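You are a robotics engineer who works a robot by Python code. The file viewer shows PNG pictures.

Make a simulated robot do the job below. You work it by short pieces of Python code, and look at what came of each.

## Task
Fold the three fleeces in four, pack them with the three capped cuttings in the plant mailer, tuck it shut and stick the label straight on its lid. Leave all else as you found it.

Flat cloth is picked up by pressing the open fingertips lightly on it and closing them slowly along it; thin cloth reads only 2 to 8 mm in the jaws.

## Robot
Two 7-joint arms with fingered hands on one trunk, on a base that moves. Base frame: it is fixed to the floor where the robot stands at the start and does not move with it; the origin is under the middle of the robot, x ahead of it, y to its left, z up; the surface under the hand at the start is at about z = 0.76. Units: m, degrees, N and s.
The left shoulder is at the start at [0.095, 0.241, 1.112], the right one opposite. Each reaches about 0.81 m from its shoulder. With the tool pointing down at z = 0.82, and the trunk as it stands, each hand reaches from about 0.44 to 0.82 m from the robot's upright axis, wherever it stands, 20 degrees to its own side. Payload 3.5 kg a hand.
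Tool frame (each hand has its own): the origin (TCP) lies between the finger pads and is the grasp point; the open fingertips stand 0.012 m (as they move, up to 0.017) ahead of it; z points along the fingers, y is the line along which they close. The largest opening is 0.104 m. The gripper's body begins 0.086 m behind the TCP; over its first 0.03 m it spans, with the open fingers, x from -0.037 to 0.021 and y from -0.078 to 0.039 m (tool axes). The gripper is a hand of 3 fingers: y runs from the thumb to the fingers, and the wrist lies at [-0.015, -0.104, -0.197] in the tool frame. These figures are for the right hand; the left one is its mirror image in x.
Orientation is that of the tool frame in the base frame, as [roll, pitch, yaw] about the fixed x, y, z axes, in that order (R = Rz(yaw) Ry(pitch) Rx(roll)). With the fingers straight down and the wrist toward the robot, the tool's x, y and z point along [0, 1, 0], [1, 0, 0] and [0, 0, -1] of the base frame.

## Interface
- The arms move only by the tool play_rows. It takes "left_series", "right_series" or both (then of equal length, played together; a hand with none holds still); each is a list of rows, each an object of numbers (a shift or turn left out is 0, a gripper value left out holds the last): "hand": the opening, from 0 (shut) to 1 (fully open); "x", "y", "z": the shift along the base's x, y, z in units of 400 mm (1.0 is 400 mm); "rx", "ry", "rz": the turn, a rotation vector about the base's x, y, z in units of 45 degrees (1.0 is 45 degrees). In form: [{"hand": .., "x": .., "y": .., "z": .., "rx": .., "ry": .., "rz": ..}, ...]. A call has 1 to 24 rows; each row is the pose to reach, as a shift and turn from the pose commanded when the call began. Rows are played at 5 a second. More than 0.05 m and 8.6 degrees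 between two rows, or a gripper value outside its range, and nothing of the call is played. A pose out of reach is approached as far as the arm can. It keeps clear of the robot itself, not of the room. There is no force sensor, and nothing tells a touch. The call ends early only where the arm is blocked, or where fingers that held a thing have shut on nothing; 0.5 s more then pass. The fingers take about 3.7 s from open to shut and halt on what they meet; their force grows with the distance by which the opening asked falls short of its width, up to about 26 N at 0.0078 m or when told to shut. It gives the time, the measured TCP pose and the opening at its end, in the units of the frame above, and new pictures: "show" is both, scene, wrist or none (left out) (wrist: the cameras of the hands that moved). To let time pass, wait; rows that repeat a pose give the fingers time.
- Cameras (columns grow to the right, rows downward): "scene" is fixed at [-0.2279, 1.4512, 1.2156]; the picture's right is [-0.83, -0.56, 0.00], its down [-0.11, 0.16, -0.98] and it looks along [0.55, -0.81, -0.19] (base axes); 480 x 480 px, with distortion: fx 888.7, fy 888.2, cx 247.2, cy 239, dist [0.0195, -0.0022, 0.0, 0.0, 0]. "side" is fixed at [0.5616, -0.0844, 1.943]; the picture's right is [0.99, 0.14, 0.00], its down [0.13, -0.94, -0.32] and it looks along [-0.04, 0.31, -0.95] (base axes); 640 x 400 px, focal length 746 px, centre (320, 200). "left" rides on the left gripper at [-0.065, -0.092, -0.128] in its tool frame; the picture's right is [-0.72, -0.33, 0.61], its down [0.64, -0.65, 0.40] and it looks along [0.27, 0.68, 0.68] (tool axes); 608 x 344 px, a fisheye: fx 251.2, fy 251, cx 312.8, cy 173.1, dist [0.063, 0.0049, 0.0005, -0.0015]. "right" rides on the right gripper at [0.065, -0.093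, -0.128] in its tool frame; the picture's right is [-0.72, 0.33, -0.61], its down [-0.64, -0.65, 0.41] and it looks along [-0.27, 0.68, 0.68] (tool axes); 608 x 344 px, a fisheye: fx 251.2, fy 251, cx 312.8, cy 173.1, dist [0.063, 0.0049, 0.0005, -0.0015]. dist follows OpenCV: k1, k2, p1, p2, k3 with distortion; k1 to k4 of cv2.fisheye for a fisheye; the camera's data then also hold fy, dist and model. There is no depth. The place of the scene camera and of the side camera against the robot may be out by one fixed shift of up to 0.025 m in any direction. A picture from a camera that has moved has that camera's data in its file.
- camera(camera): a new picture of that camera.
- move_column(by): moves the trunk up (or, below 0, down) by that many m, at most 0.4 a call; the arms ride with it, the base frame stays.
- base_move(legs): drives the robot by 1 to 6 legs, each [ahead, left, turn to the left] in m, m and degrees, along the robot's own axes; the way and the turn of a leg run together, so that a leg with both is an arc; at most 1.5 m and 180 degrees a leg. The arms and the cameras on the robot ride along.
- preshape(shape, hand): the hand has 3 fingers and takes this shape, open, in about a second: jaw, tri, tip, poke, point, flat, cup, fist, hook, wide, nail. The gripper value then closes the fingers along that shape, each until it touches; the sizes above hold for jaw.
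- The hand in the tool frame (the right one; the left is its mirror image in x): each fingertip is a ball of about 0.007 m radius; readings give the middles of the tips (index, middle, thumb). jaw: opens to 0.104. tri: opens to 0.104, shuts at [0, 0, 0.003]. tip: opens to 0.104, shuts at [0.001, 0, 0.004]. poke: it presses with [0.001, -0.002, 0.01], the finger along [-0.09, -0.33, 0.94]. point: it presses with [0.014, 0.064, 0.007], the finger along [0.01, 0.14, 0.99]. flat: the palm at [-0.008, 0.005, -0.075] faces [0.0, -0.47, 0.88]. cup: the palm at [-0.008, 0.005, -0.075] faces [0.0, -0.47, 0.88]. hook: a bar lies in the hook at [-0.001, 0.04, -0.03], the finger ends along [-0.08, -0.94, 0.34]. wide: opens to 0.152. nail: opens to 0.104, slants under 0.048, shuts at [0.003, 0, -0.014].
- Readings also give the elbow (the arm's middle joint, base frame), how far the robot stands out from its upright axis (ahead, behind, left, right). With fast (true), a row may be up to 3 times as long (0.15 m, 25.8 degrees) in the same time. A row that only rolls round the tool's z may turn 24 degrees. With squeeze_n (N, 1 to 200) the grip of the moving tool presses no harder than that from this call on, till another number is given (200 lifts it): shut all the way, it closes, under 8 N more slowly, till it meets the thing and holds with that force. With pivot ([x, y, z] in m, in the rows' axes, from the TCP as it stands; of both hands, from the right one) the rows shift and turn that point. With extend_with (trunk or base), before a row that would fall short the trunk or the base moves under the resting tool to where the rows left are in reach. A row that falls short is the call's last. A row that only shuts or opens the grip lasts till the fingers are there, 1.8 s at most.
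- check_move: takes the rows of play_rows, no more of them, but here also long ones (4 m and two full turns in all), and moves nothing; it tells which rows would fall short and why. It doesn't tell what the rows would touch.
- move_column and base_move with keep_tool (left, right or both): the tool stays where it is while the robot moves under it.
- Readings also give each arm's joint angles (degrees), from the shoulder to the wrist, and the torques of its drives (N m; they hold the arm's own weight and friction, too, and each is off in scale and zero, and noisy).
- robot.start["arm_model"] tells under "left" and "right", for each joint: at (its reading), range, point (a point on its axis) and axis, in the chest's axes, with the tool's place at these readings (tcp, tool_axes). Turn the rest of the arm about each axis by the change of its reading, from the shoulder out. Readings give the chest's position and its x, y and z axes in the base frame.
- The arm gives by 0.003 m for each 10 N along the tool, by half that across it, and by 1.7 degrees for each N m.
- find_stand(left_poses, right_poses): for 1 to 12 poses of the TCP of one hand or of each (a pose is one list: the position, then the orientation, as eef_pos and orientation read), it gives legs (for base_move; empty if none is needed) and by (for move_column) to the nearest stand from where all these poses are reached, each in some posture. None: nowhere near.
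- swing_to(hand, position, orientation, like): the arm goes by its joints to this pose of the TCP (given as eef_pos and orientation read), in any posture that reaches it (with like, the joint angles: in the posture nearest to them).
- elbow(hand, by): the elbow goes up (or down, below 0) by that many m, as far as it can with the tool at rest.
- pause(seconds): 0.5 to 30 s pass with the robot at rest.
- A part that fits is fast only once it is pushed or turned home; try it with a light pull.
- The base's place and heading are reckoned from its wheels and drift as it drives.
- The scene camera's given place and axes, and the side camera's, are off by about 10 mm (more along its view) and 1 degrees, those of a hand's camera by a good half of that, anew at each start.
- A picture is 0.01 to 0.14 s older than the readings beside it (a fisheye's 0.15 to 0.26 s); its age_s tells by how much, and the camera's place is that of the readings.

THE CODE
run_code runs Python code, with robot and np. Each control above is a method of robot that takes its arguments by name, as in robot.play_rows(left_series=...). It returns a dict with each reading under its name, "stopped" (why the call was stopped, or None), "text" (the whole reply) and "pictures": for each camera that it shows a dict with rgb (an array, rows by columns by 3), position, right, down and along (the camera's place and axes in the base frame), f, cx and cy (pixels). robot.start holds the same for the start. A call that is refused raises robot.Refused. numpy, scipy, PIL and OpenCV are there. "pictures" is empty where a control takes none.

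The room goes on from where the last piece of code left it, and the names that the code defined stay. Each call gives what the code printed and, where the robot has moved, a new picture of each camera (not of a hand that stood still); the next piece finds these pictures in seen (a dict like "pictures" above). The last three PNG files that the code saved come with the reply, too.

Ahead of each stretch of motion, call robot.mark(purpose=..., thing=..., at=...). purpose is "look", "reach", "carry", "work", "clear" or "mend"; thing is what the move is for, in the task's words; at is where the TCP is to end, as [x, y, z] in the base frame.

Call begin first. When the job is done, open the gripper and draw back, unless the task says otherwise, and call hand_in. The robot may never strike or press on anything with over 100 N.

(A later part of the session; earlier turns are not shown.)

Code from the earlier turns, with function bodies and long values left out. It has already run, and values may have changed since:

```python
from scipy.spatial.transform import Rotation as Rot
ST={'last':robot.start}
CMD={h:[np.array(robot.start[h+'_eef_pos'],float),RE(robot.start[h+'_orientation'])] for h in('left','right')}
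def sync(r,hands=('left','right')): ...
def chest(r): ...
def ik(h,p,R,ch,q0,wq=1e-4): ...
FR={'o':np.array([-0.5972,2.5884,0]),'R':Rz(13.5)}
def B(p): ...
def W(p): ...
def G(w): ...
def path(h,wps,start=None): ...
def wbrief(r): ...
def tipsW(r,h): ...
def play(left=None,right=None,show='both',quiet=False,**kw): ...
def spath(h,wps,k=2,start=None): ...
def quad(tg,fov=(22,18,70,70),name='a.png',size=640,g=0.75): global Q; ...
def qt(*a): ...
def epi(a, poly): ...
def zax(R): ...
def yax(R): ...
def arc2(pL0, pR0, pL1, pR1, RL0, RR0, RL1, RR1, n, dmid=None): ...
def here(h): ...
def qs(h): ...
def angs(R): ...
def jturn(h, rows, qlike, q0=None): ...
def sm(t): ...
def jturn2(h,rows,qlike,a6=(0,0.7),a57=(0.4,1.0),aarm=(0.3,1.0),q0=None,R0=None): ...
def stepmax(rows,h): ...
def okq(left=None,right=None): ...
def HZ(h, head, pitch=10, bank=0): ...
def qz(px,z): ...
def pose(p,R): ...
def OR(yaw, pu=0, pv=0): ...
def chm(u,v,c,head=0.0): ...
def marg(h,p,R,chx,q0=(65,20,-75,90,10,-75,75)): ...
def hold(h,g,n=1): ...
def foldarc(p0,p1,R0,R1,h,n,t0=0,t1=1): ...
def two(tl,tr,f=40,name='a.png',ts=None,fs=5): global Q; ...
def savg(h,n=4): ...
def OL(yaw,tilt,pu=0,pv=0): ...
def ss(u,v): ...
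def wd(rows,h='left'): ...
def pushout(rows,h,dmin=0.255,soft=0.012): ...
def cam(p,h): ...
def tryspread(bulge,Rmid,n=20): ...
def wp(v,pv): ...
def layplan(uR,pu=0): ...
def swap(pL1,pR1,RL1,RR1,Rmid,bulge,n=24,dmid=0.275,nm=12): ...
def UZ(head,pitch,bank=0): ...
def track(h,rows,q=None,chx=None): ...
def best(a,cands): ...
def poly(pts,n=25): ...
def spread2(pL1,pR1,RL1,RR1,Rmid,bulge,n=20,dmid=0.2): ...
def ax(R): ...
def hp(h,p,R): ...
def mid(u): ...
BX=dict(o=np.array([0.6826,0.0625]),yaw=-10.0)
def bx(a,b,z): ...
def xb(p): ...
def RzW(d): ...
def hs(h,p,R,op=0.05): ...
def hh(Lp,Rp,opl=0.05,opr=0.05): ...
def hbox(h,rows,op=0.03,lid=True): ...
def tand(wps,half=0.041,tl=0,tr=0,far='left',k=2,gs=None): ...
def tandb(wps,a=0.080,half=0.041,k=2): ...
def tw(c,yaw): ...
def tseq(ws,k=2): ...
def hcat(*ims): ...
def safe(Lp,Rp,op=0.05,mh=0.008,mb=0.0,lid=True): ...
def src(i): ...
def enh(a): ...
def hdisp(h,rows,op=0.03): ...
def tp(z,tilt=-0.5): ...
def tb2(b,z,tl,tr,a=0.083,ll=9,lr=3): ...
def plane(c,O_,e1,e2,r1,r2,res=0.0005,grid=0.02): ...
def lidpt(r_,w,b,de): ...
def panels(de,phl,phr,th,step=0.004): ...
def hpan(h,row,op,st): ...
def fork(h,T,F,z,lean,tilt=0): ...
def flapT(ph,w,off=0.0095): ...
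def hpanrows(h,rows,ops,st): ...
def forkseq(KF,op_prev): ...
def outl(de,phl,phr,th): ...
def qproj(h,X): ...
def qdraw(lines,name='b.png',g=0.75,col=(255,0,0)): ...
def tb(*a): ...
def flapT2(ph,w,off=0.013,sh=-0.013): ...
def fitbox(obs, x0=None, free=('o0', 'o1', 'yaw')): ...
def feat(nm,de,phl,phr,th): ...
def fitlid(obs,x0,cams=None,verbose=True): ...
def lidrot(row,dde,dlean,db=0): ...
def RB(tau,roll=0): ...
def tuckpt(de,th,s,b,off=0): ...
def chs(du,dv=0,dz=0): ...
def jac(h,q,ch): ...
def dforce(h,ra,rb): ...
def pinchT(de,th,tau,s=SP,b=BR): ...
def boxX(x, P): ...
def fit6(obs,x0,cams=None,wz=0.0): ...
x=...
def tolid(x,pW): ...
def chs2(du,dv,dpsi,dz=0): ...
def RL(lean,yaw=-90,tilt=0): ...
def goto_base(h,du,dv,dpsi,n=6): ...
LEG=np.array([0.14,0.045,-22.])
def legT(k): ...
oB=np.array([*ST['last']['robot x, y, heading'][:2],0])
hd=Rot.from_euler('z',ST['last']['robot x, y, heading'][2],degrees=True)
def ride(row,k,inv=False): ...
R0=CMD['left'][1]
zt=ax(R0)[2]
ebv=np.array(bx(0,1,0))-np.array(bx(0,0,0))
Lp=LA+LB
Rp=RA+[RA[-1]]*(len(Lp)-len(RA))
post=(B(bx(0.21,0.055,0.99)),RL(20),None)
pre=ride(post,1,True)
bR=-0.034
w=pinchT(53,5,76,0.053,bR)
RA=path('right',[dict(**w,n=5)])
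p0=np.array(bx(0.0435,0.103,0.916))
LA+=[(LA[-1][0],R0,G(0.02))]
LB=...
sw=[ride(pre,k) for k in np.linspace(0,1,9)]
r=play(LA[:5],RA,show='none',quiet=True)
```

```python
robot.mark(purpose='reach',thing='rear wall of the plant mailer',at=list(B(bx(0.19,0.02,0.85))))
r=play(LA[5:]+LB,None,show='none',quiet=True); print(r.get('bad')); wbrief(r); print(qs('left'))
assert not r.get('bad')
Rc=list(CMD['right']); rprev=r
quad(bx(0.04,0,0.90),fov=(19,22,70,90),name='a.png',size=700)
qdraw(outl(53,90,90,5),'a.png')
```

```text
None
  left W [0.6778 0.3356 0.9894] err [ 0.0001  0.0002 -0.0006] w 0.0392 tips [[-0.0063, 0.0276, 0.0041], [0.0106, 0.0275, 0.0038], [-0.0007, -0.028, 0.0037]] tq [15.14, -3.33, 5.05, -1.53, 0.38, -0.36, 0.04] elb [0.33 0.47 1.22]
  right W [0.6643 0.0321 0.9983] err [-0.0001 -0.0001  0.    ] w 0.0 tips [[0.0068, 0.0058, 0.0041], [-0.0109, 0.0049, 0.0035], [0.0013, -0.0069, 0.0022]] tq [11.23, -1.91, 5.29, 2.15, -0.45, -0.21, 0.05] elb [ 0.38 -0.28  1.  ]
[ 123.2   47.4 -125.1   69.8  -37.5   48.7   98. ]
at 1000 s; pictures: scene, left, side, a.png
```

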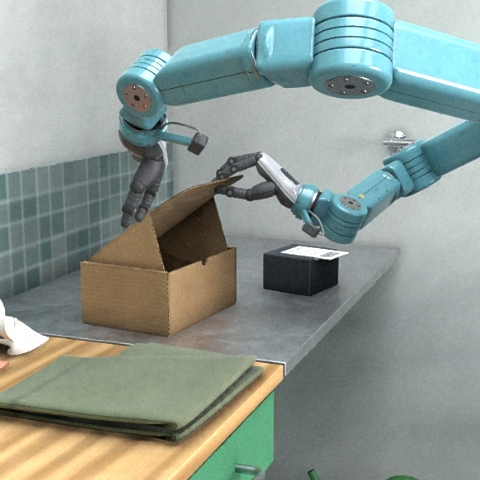

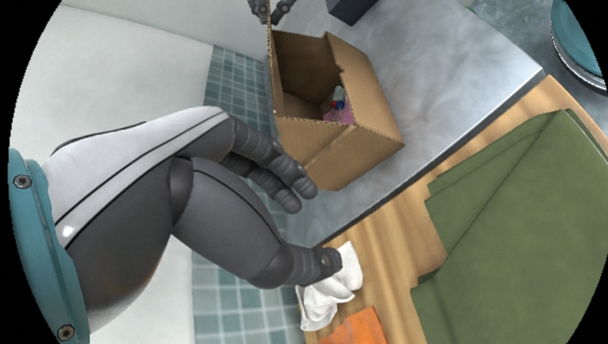

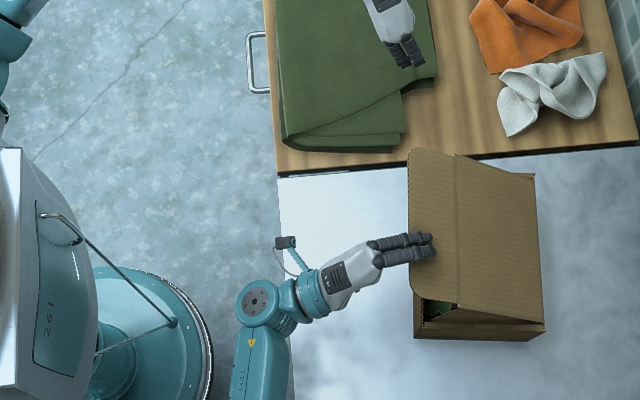

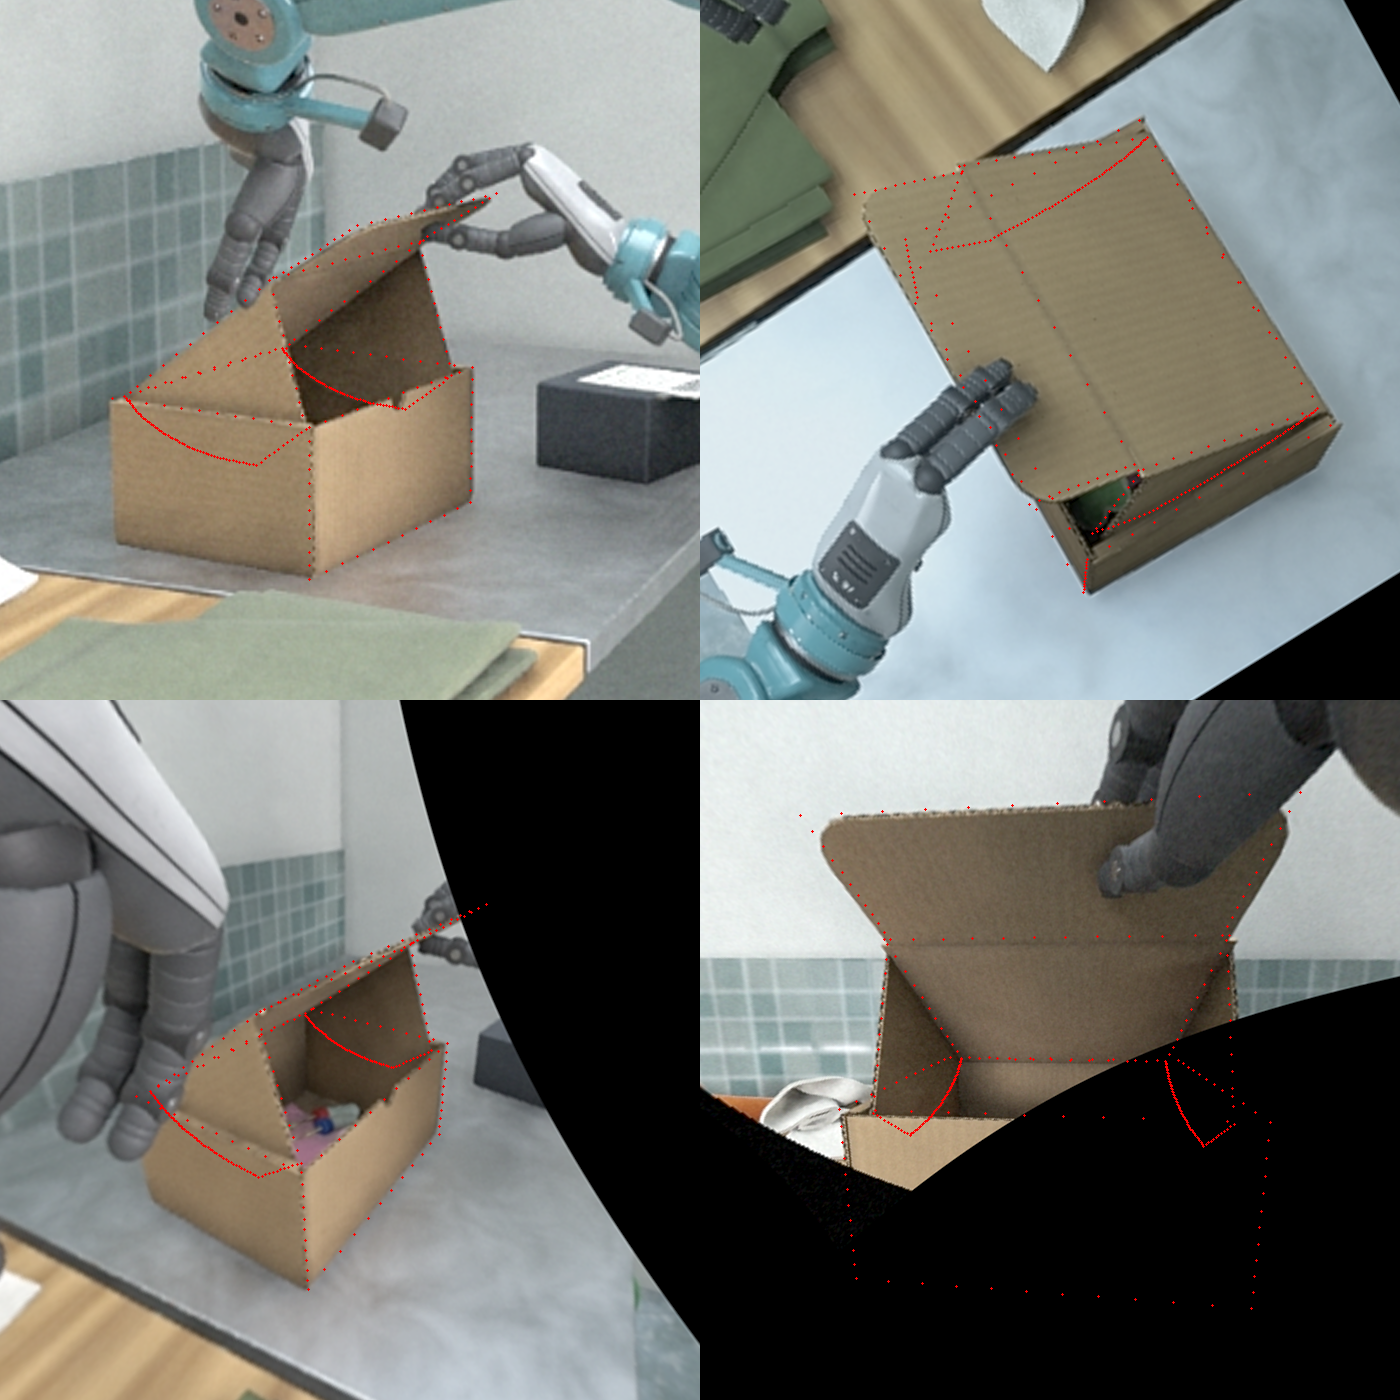

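```python
r=robot.base_move(legs=[[float(v) for v in LEG]],keep_tool='right'); ST['last']=r; sync(r)
print(r['stopped'],[t for t in r['text'].split('chest axes')[1].split('\n')[1:] if t.strip()]); wbrief(r); print(qs('left'),qs('right'),np.array(r['right_eef_pos'])-Rc[0],np.degrees((CMD['right'][1]*Rc[1].inv()).magnitude()))
print(xb(here('left')),W([*r['robot x, y, heading'][:2],0]),r['robot x, y, heading'])
quad(bx(0.06,0,0.90),fov=(19,22,100,90),name='a.png',size=800)
qdraw(outl(53,90,90,5),'b.png')
```

```text
None []
  left W [0.8978 0.0917 0.9894] err [0. 0. 0.] w 0.0393 tips [[-0.0063, 0.0276, 0.0041], [0.0106, 0.0275, 0.0038], [-0.0007, -0.028, 0.0037]] tq [14.52, -2.45, 5.35, -1.74, 0.43, -0.31, 0.06] elb [0.62 0.35 1.22]
  right W [0.6681 0.0318 0.9984] err [0. 0. 0.] w 0.0 tips [[0.0043, 0.0063, 0.004], [-0.0109, 0.0049, 0.0035], [-0.0003, -0.0064, 0.0018]] tq [8.8, -4.34, 5.26, 3.11, -0.6, -0.13, 0.08] elb [ 0.41 -0.3   0.97]
[ 123.2   47.5 -125.1   70.   -37.5   48.5   97.9] [  65.7    3.4 -102.1  104.7  -61.9  -77.9  104.4] [0.0037 0.0005 0.0001] 0.38831260798762923
[0.2134 0.0553 0.9894] [0.1865 0.039  0.    ] [0.1552, 0.0665, -8.9]
at 1004 s; pictures: scene, right, left, side, a.png, b.png
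```

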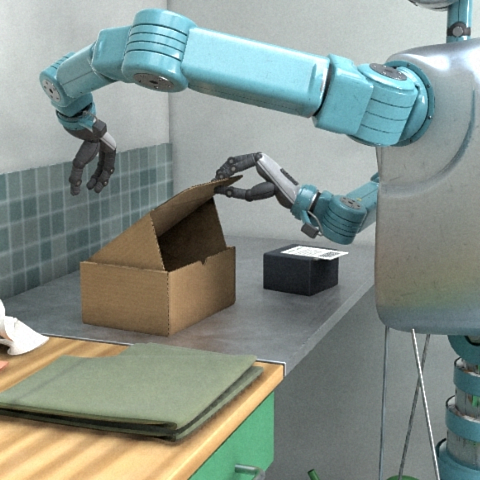

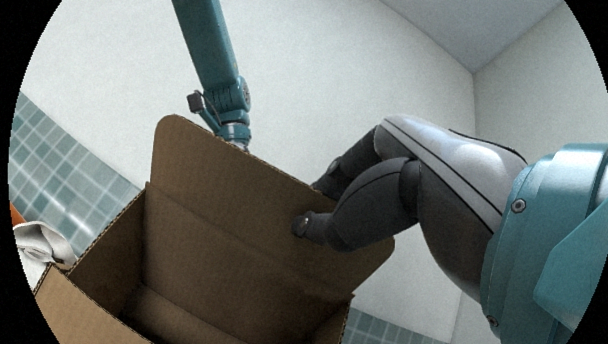

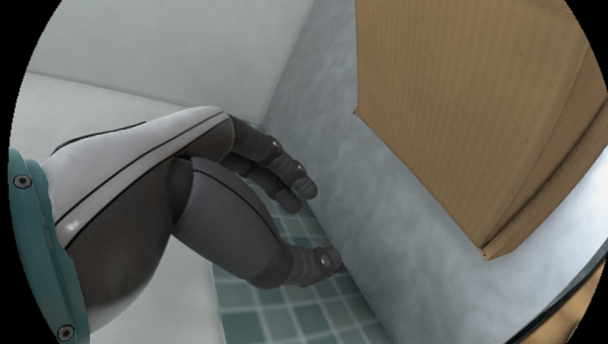

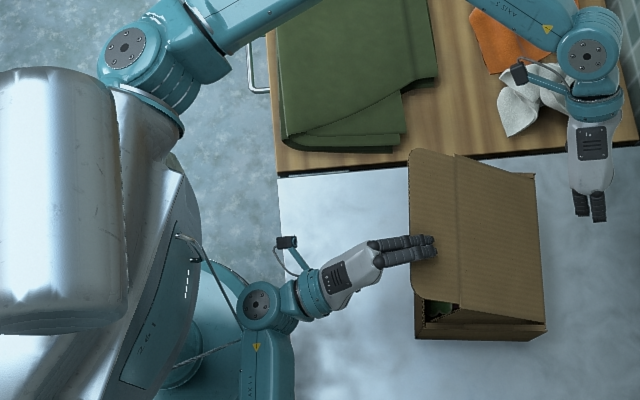

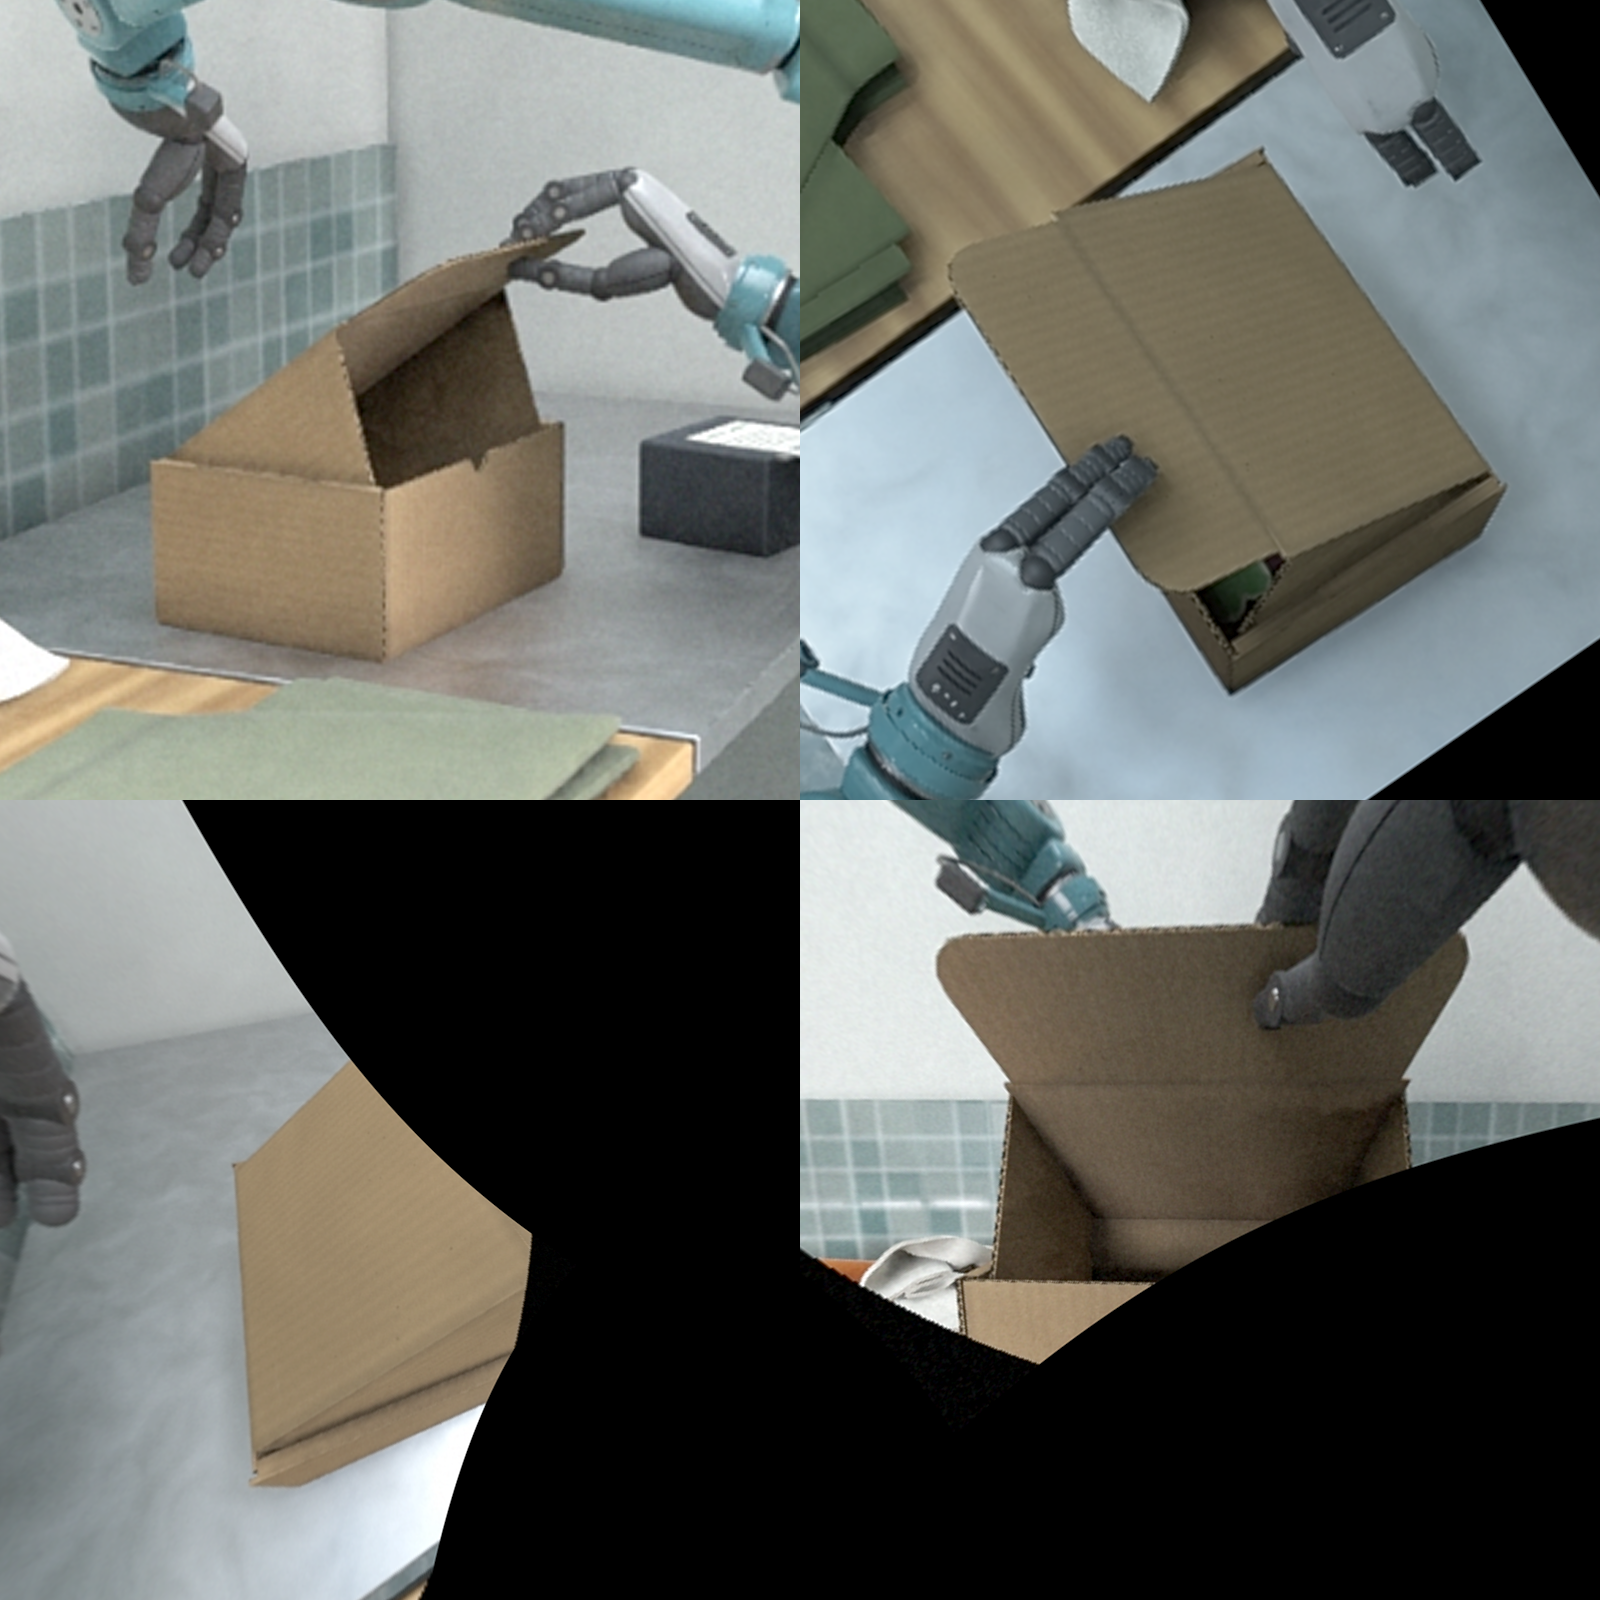

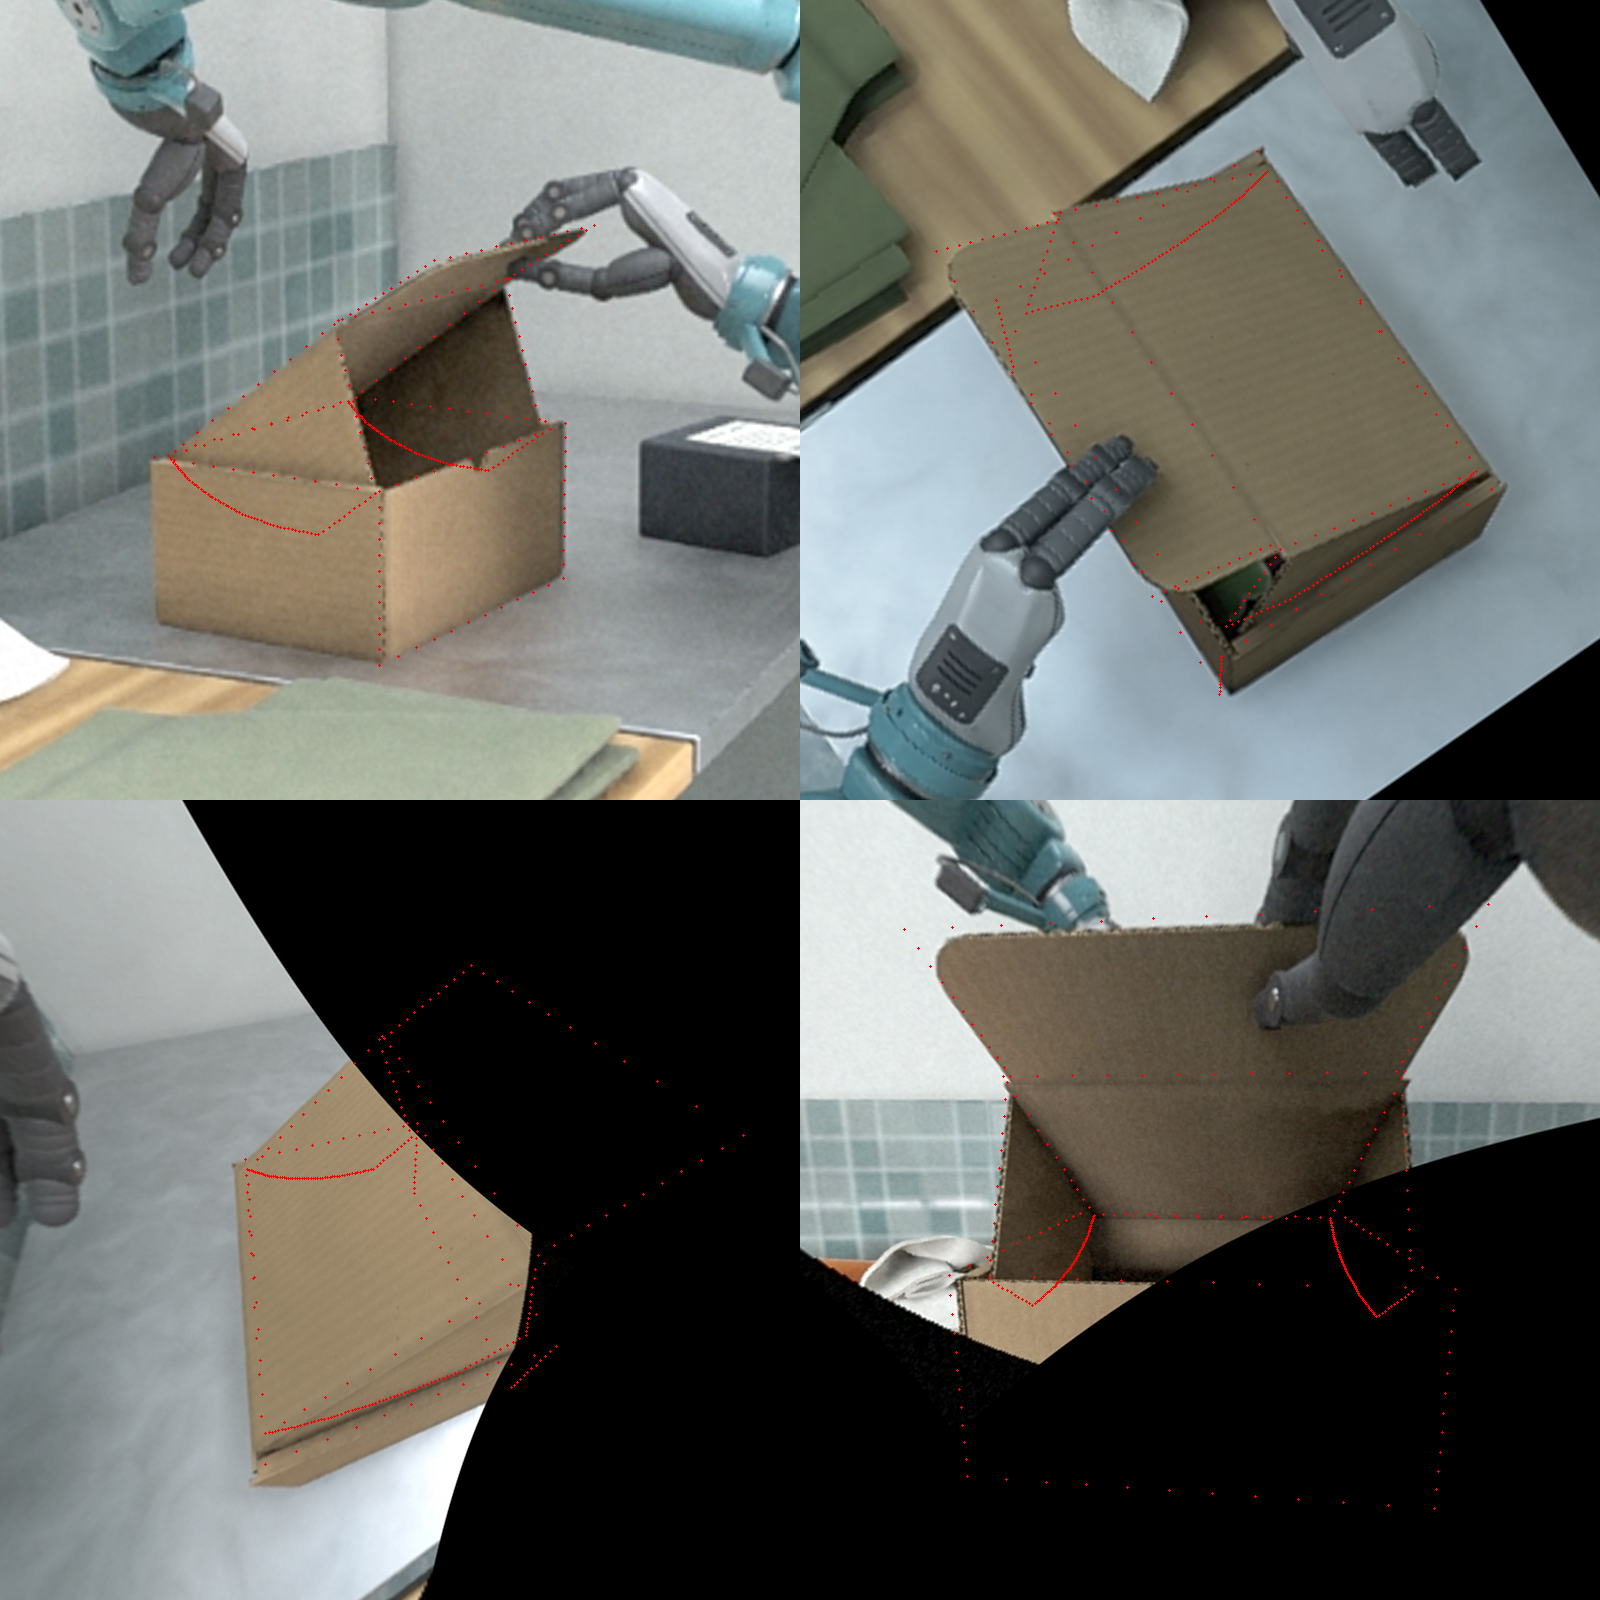

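```python
BX['o']=np.array([0.683,0.065]); BX['yaw']=-7.5
for t in tipsW(ST['last'],'right'): print(tolid(np.array([*BX['o'],BX['yaw'],53.3,90,90,5.5,0,0,0]),t))
RLb=RL(12)
for a_ in(0.186,0.19,0.194,0.198):
    x=(B(bx(a_,0.0,0.854)),RLb); P,rad=hs('left',W(x[0]),x[1],0.04); Pb=np.array([xb(q) for q in P])
    d=np.linalg.norm(np.c_[Pb[:,0]-0.173,np.maximum(Pb[:,2]-0.871,0)],axis=1)-rad
    print(a_,d.round(3)[[0,2,3,4,5,6,11,12]],hpan('left',x,0.04,(45,90,90,5))['lid'])
Lp=spath('left',[dict(p=bx(0.205,0.01,0.895),R=RL(14),n=4),dict(p=bx(0.198,0.0,0.858),R=RLb,n=2),dict(p=bx(0.191,0,0.854),R=RLb,n=2)],1)
print(okq(Lp,None),hbox('left',Lp,0.04,False))
for t in track('left',Lp)[-1:]: print(np.round(t[0]),np.round(t[1],4),t[2].round(2),t[3].round(2))
```

```text
{'box': array([-0.0066, -0.0295,  1.004 ]), 'r': np.float64(0.2231), 'w': np.float64(-0.0021), 's': np.float64(0.0556), 'off': np.float64(0.0074)}
{'box': array([-0.0025, -0.044 ,  1.0015]), 'r': np.float64(0.2183), 'w': np.float64(-0.0025), 's': np.float64(0.0508), 'off': np.float64(0.0074)}
{'box': array([-0.0102, -0.0345,  0.9918]), 'r': np.float64(0.2187), 'w': np.float64(0.0099), 's': np.float64(0.0524), 'off': np.float64(-0.0049)}
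0.186 [-0.     0.005 -0.009  0.017  0.002  0.019 -0.002  0.009] (-0.01, 18)
0.19 [ 0.004  0.009 -0.007  0.021  0.001  0.022  0.002  0.01 ] (-0.007, 18)
0.194 [ 0.008  0.013 -0.003  0.025  0.001  0.026  0.006  0.012] (-0.005, 18)
0.198 [0.012 0.017 0.001 0.029 0.002 0.029 0.01  0.014] (-0.002, 18)
(True, '') [ 0.087  0.065  0.044  0.026  0.011  0.001 -0.003 -0.006]
[ 106.   38. -124.   64.  -33.   41.   96.] 0.0 [0.65 0.3  1.16] [0.86 0.15 1.05]
at 1004 s; pictures: scene, side
```

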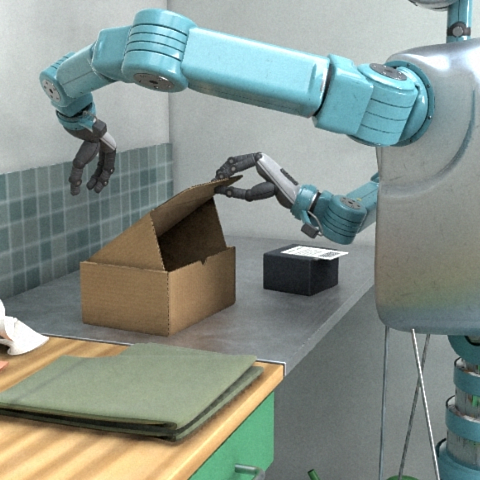

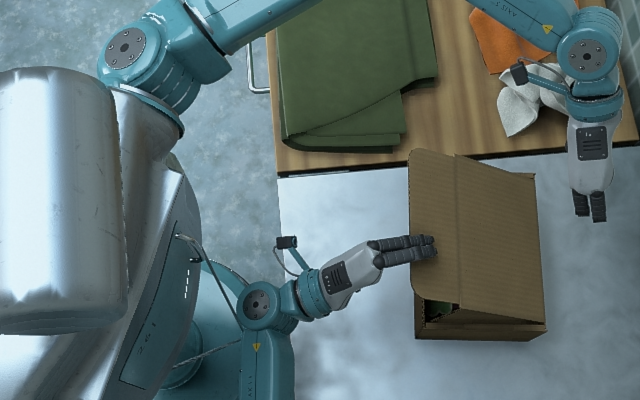

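```python
RLb=RL(6)
Lp=spath('left',[dict(p=bx(0.206,0.01,0.90),R=RL(9),n=4),dict(p=bx(0.200,0.0,0.858),R=RLb,n=2),dict(p=bx(0.190,0,0.852),R=RLb,n=2)],1)
print(okq(Lp,None),hbox('left',Lp,0.04,False),hpan('left',Lp[-1],0.04,(50,90,90,5))['lid'])
assert okq(Lp,None)[0]
robot.mark(purpose='reach',thing='rear wall of the plant mailer',at=list(Lp[-1][0]))
r=play(Lp,None,show='none',quiet=True); print(r.get('bad')); wbrief(r); print(qs('left'))
quad(bx(0.12,0,0.90),fov=(19,22,110,90),name='a.png',size=800)
qdraw(outl(53.3,90,90,5),'a.png')
```

```text
(True, '') [ 0.089  0.067  0.047  0.029  0.015  0.004 -0.001 -0.006] (-0.003, 3)
None
  left W [0.8728 0.04   0.8533] err [0.0014 0.0001 0.0013] w 0.0395 tips [[-0.0063, 0.0276, 0.0041], [0.0106, 0.0275, 0.0038], [-0.0007, -0.028, 0.0037]] tq [14.77, -0.65, 3.84, -0.74, 0.5, 0.61, 0.04] elb [0.65 0.28 1.15]
  right W [0.6676 0.0317 0.9989] err [-0.0005 -0.0002  0.0005] w 0.0 tips [[0.0049, 0.0044, 0.0046], [-0.0126, 0.0043, 0.0049], [0.0007, -0.0081, 0.0037]] tq [8.31, -2.32, 5.2, 2.53, -0.2, -0.37, -0.08] elb [ 0.41 -0.3   0.97]
[ 102.6   34.6 -121.    53.8  -30.3   50.4   95.8]
at 1006 s; pictures: scene, left, side, a.png
```

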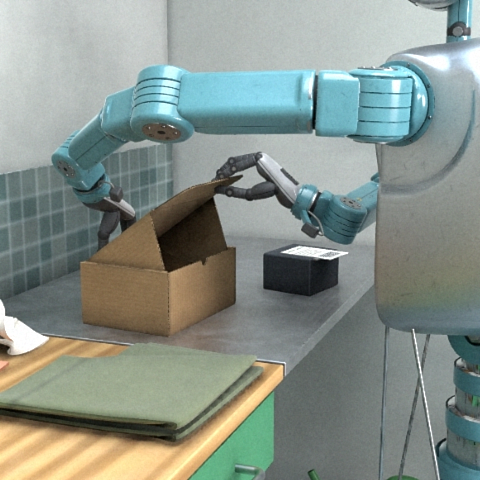

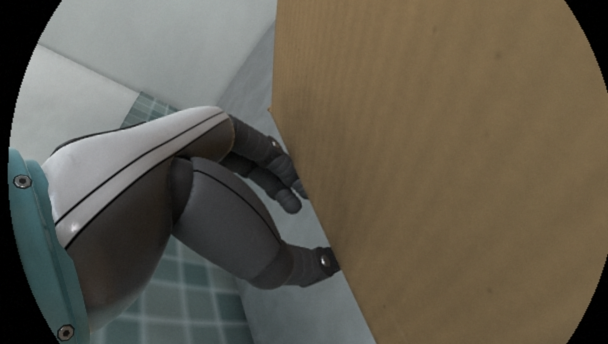

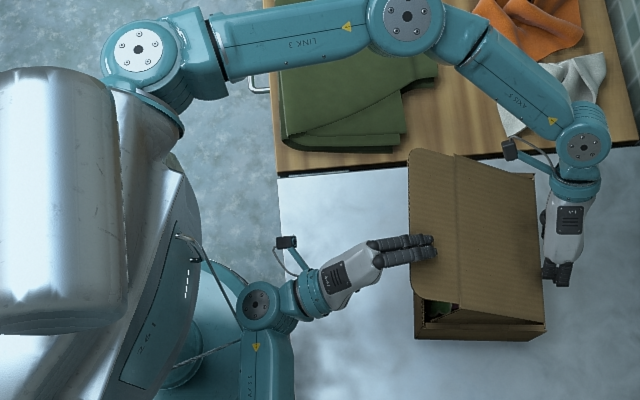

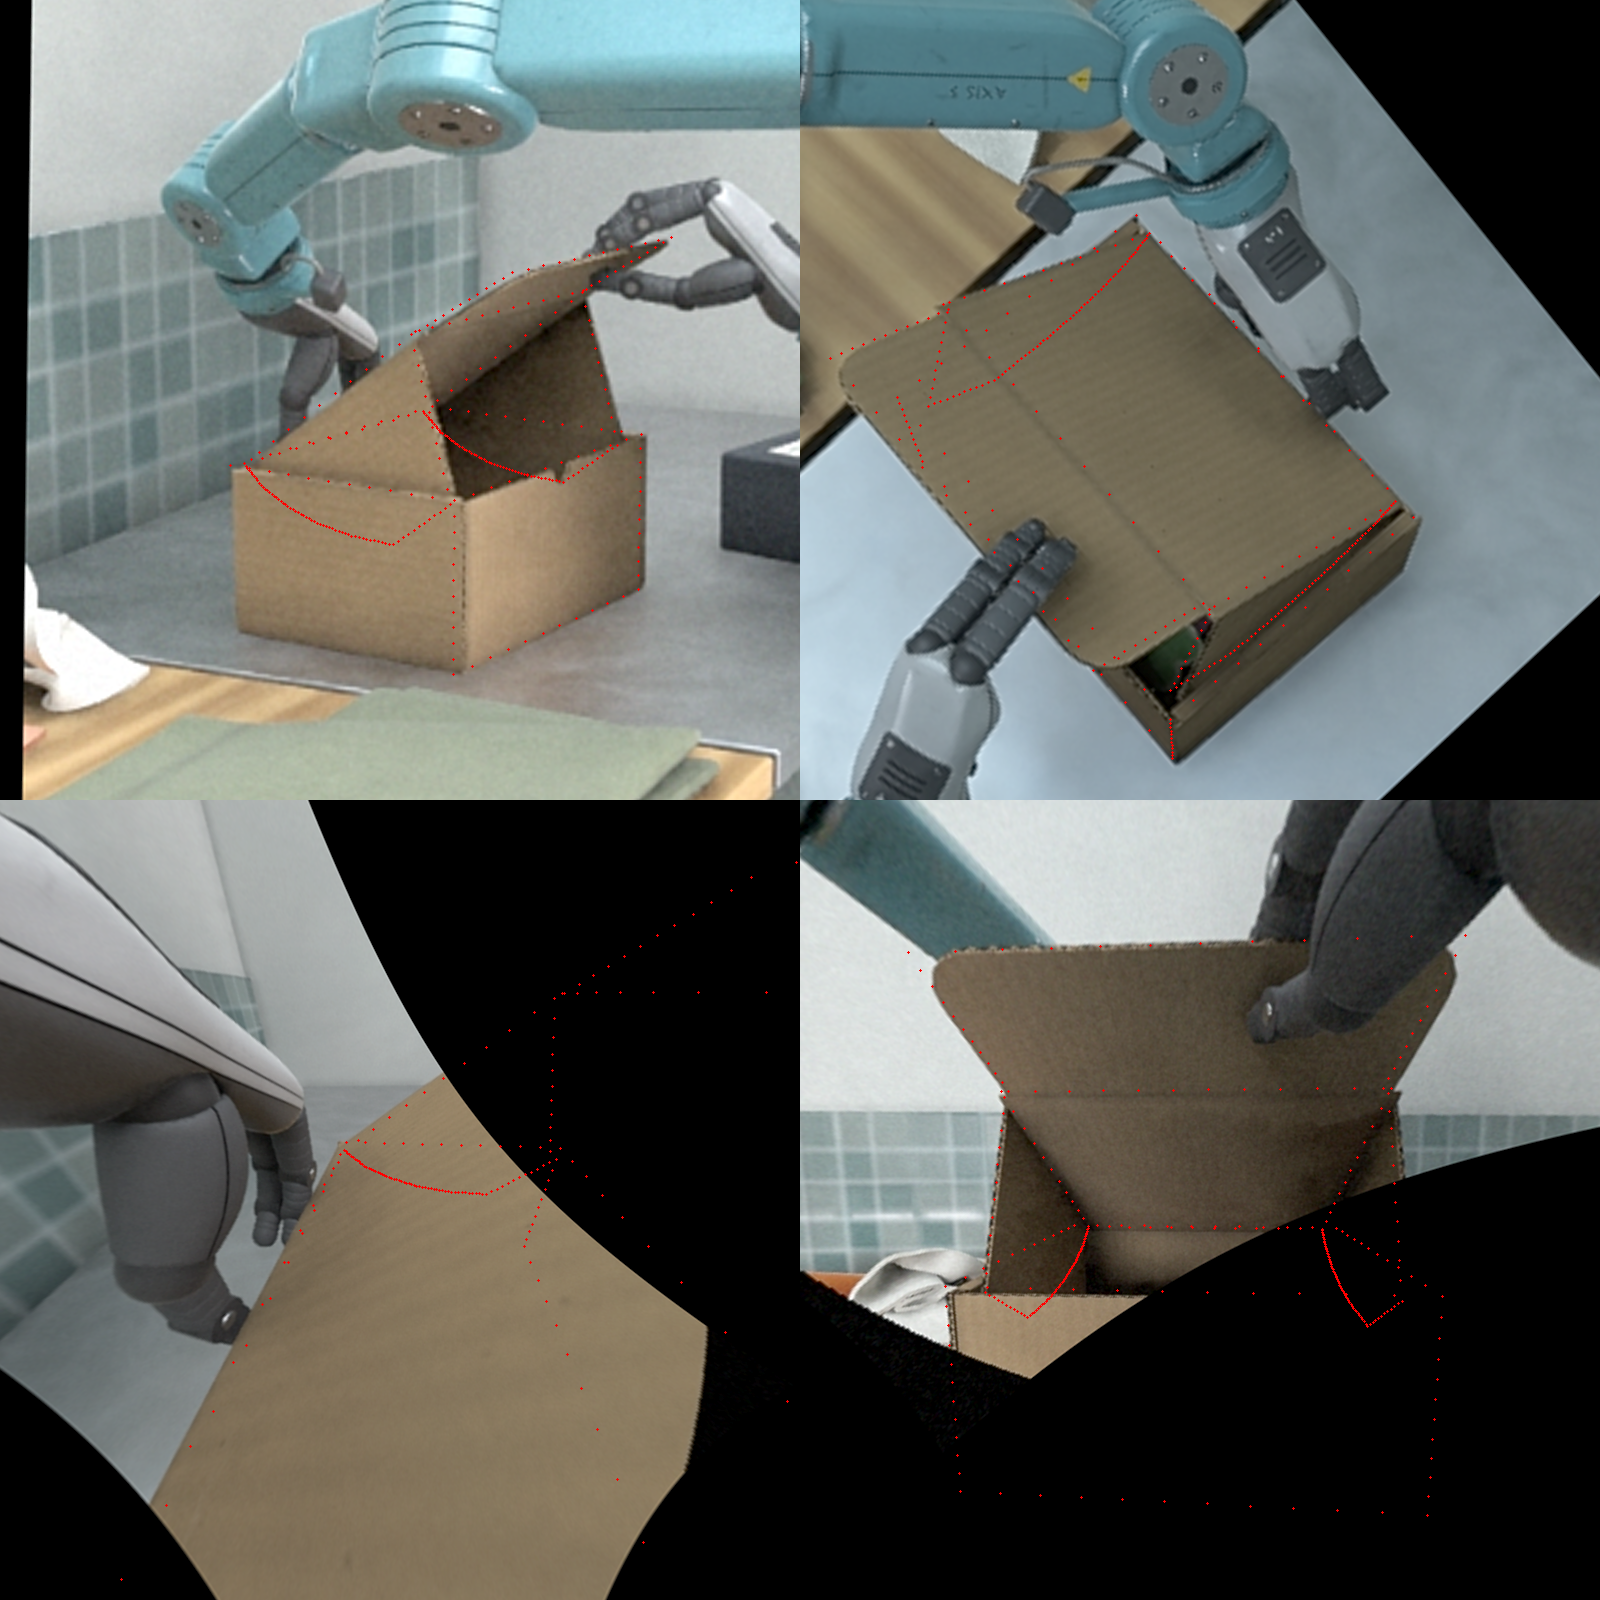

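```python
bR=-0.0345; SP=0.0528
def foldrows(k0,k1,n):
    out=[]
    for t in [0.5*t+0.5*t*t*(3-2*t) for t in np.arange(1,n+1)/n]:
        de,th,tau=np.array(k0)+(np.array(k1)-np.array(k0))*t; w=pinchT(de,th,tau,SP,bR); out.append((B(w['p']),w['R'],None))
    return out
Rp=foldrows((53.3,5.5,76),(52,44,88),9)
print(okq(None,Rp),stepmax(Rp,'right'),hbox('right',Rp,0.003,False).min(),hdisp('right',Rp).min(),[np.round(v,2) for v in track('right',Rp)[-1]])
robot.mark(purpose='work',thing='tuck flap of the plant mailer',at=list(Rp[-1][0]))
r=play(None,[(x[0],x[1],0.0) for x in Rp],show='none',quiet=True,squeeze_n=16); print(r.get('bad')); wbrief(r); print(qs('right'))
quad(bx(0.07,0,0.91),fov=(19,22,110,90),name='a.png',size=800)
qdraw(outl(52,90,90,44),'b.png')
```

```text
(True, '') (1.7, np.float64(0.004)) 0.067 0.099 [array([  63.09,    1.26, -109.33,   91.08,  -78.84,  -82.02,  116.08]), np.float64(0.0), array([ 0.4 , -0.28,  0.96]), array([ 0.47, -0.03,  0.87])]
None
  left W [0.8732 0.0405 0.8535] err [0.0017 0.0007 0.0015] w 0.0395 tips [[-0.0046, 0.0272, 0.0039], [0.0106, 0.0275, 0.0038], [-0.0007, -0.028, 0.0037]] tq [13.73, -2.07, 3.4, 1.33, 0.69, 1.68, 0.05] elb [0.65 0.28 1.15]
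  right W [0.6568 0.0343 0.9702] err [-0.0062  0.0011  0.0038] w 0.0 tips [[0.0038, 0.0074, 0.0041], [-0.0116, 0.0061, 0.0036], [-0.0009, -0.005, 0.0023]] tq [7.54, 0.69, 5.48, -1.72, 2.1, -0.45, -0.29] elb [ 0.4  -0.28  0.96]
[  62.3    1.8 -108.5   92.5  -79.6  -81.2  115.1]
at 1008 s; pictures: scene, right, side, a.png, b.png
```

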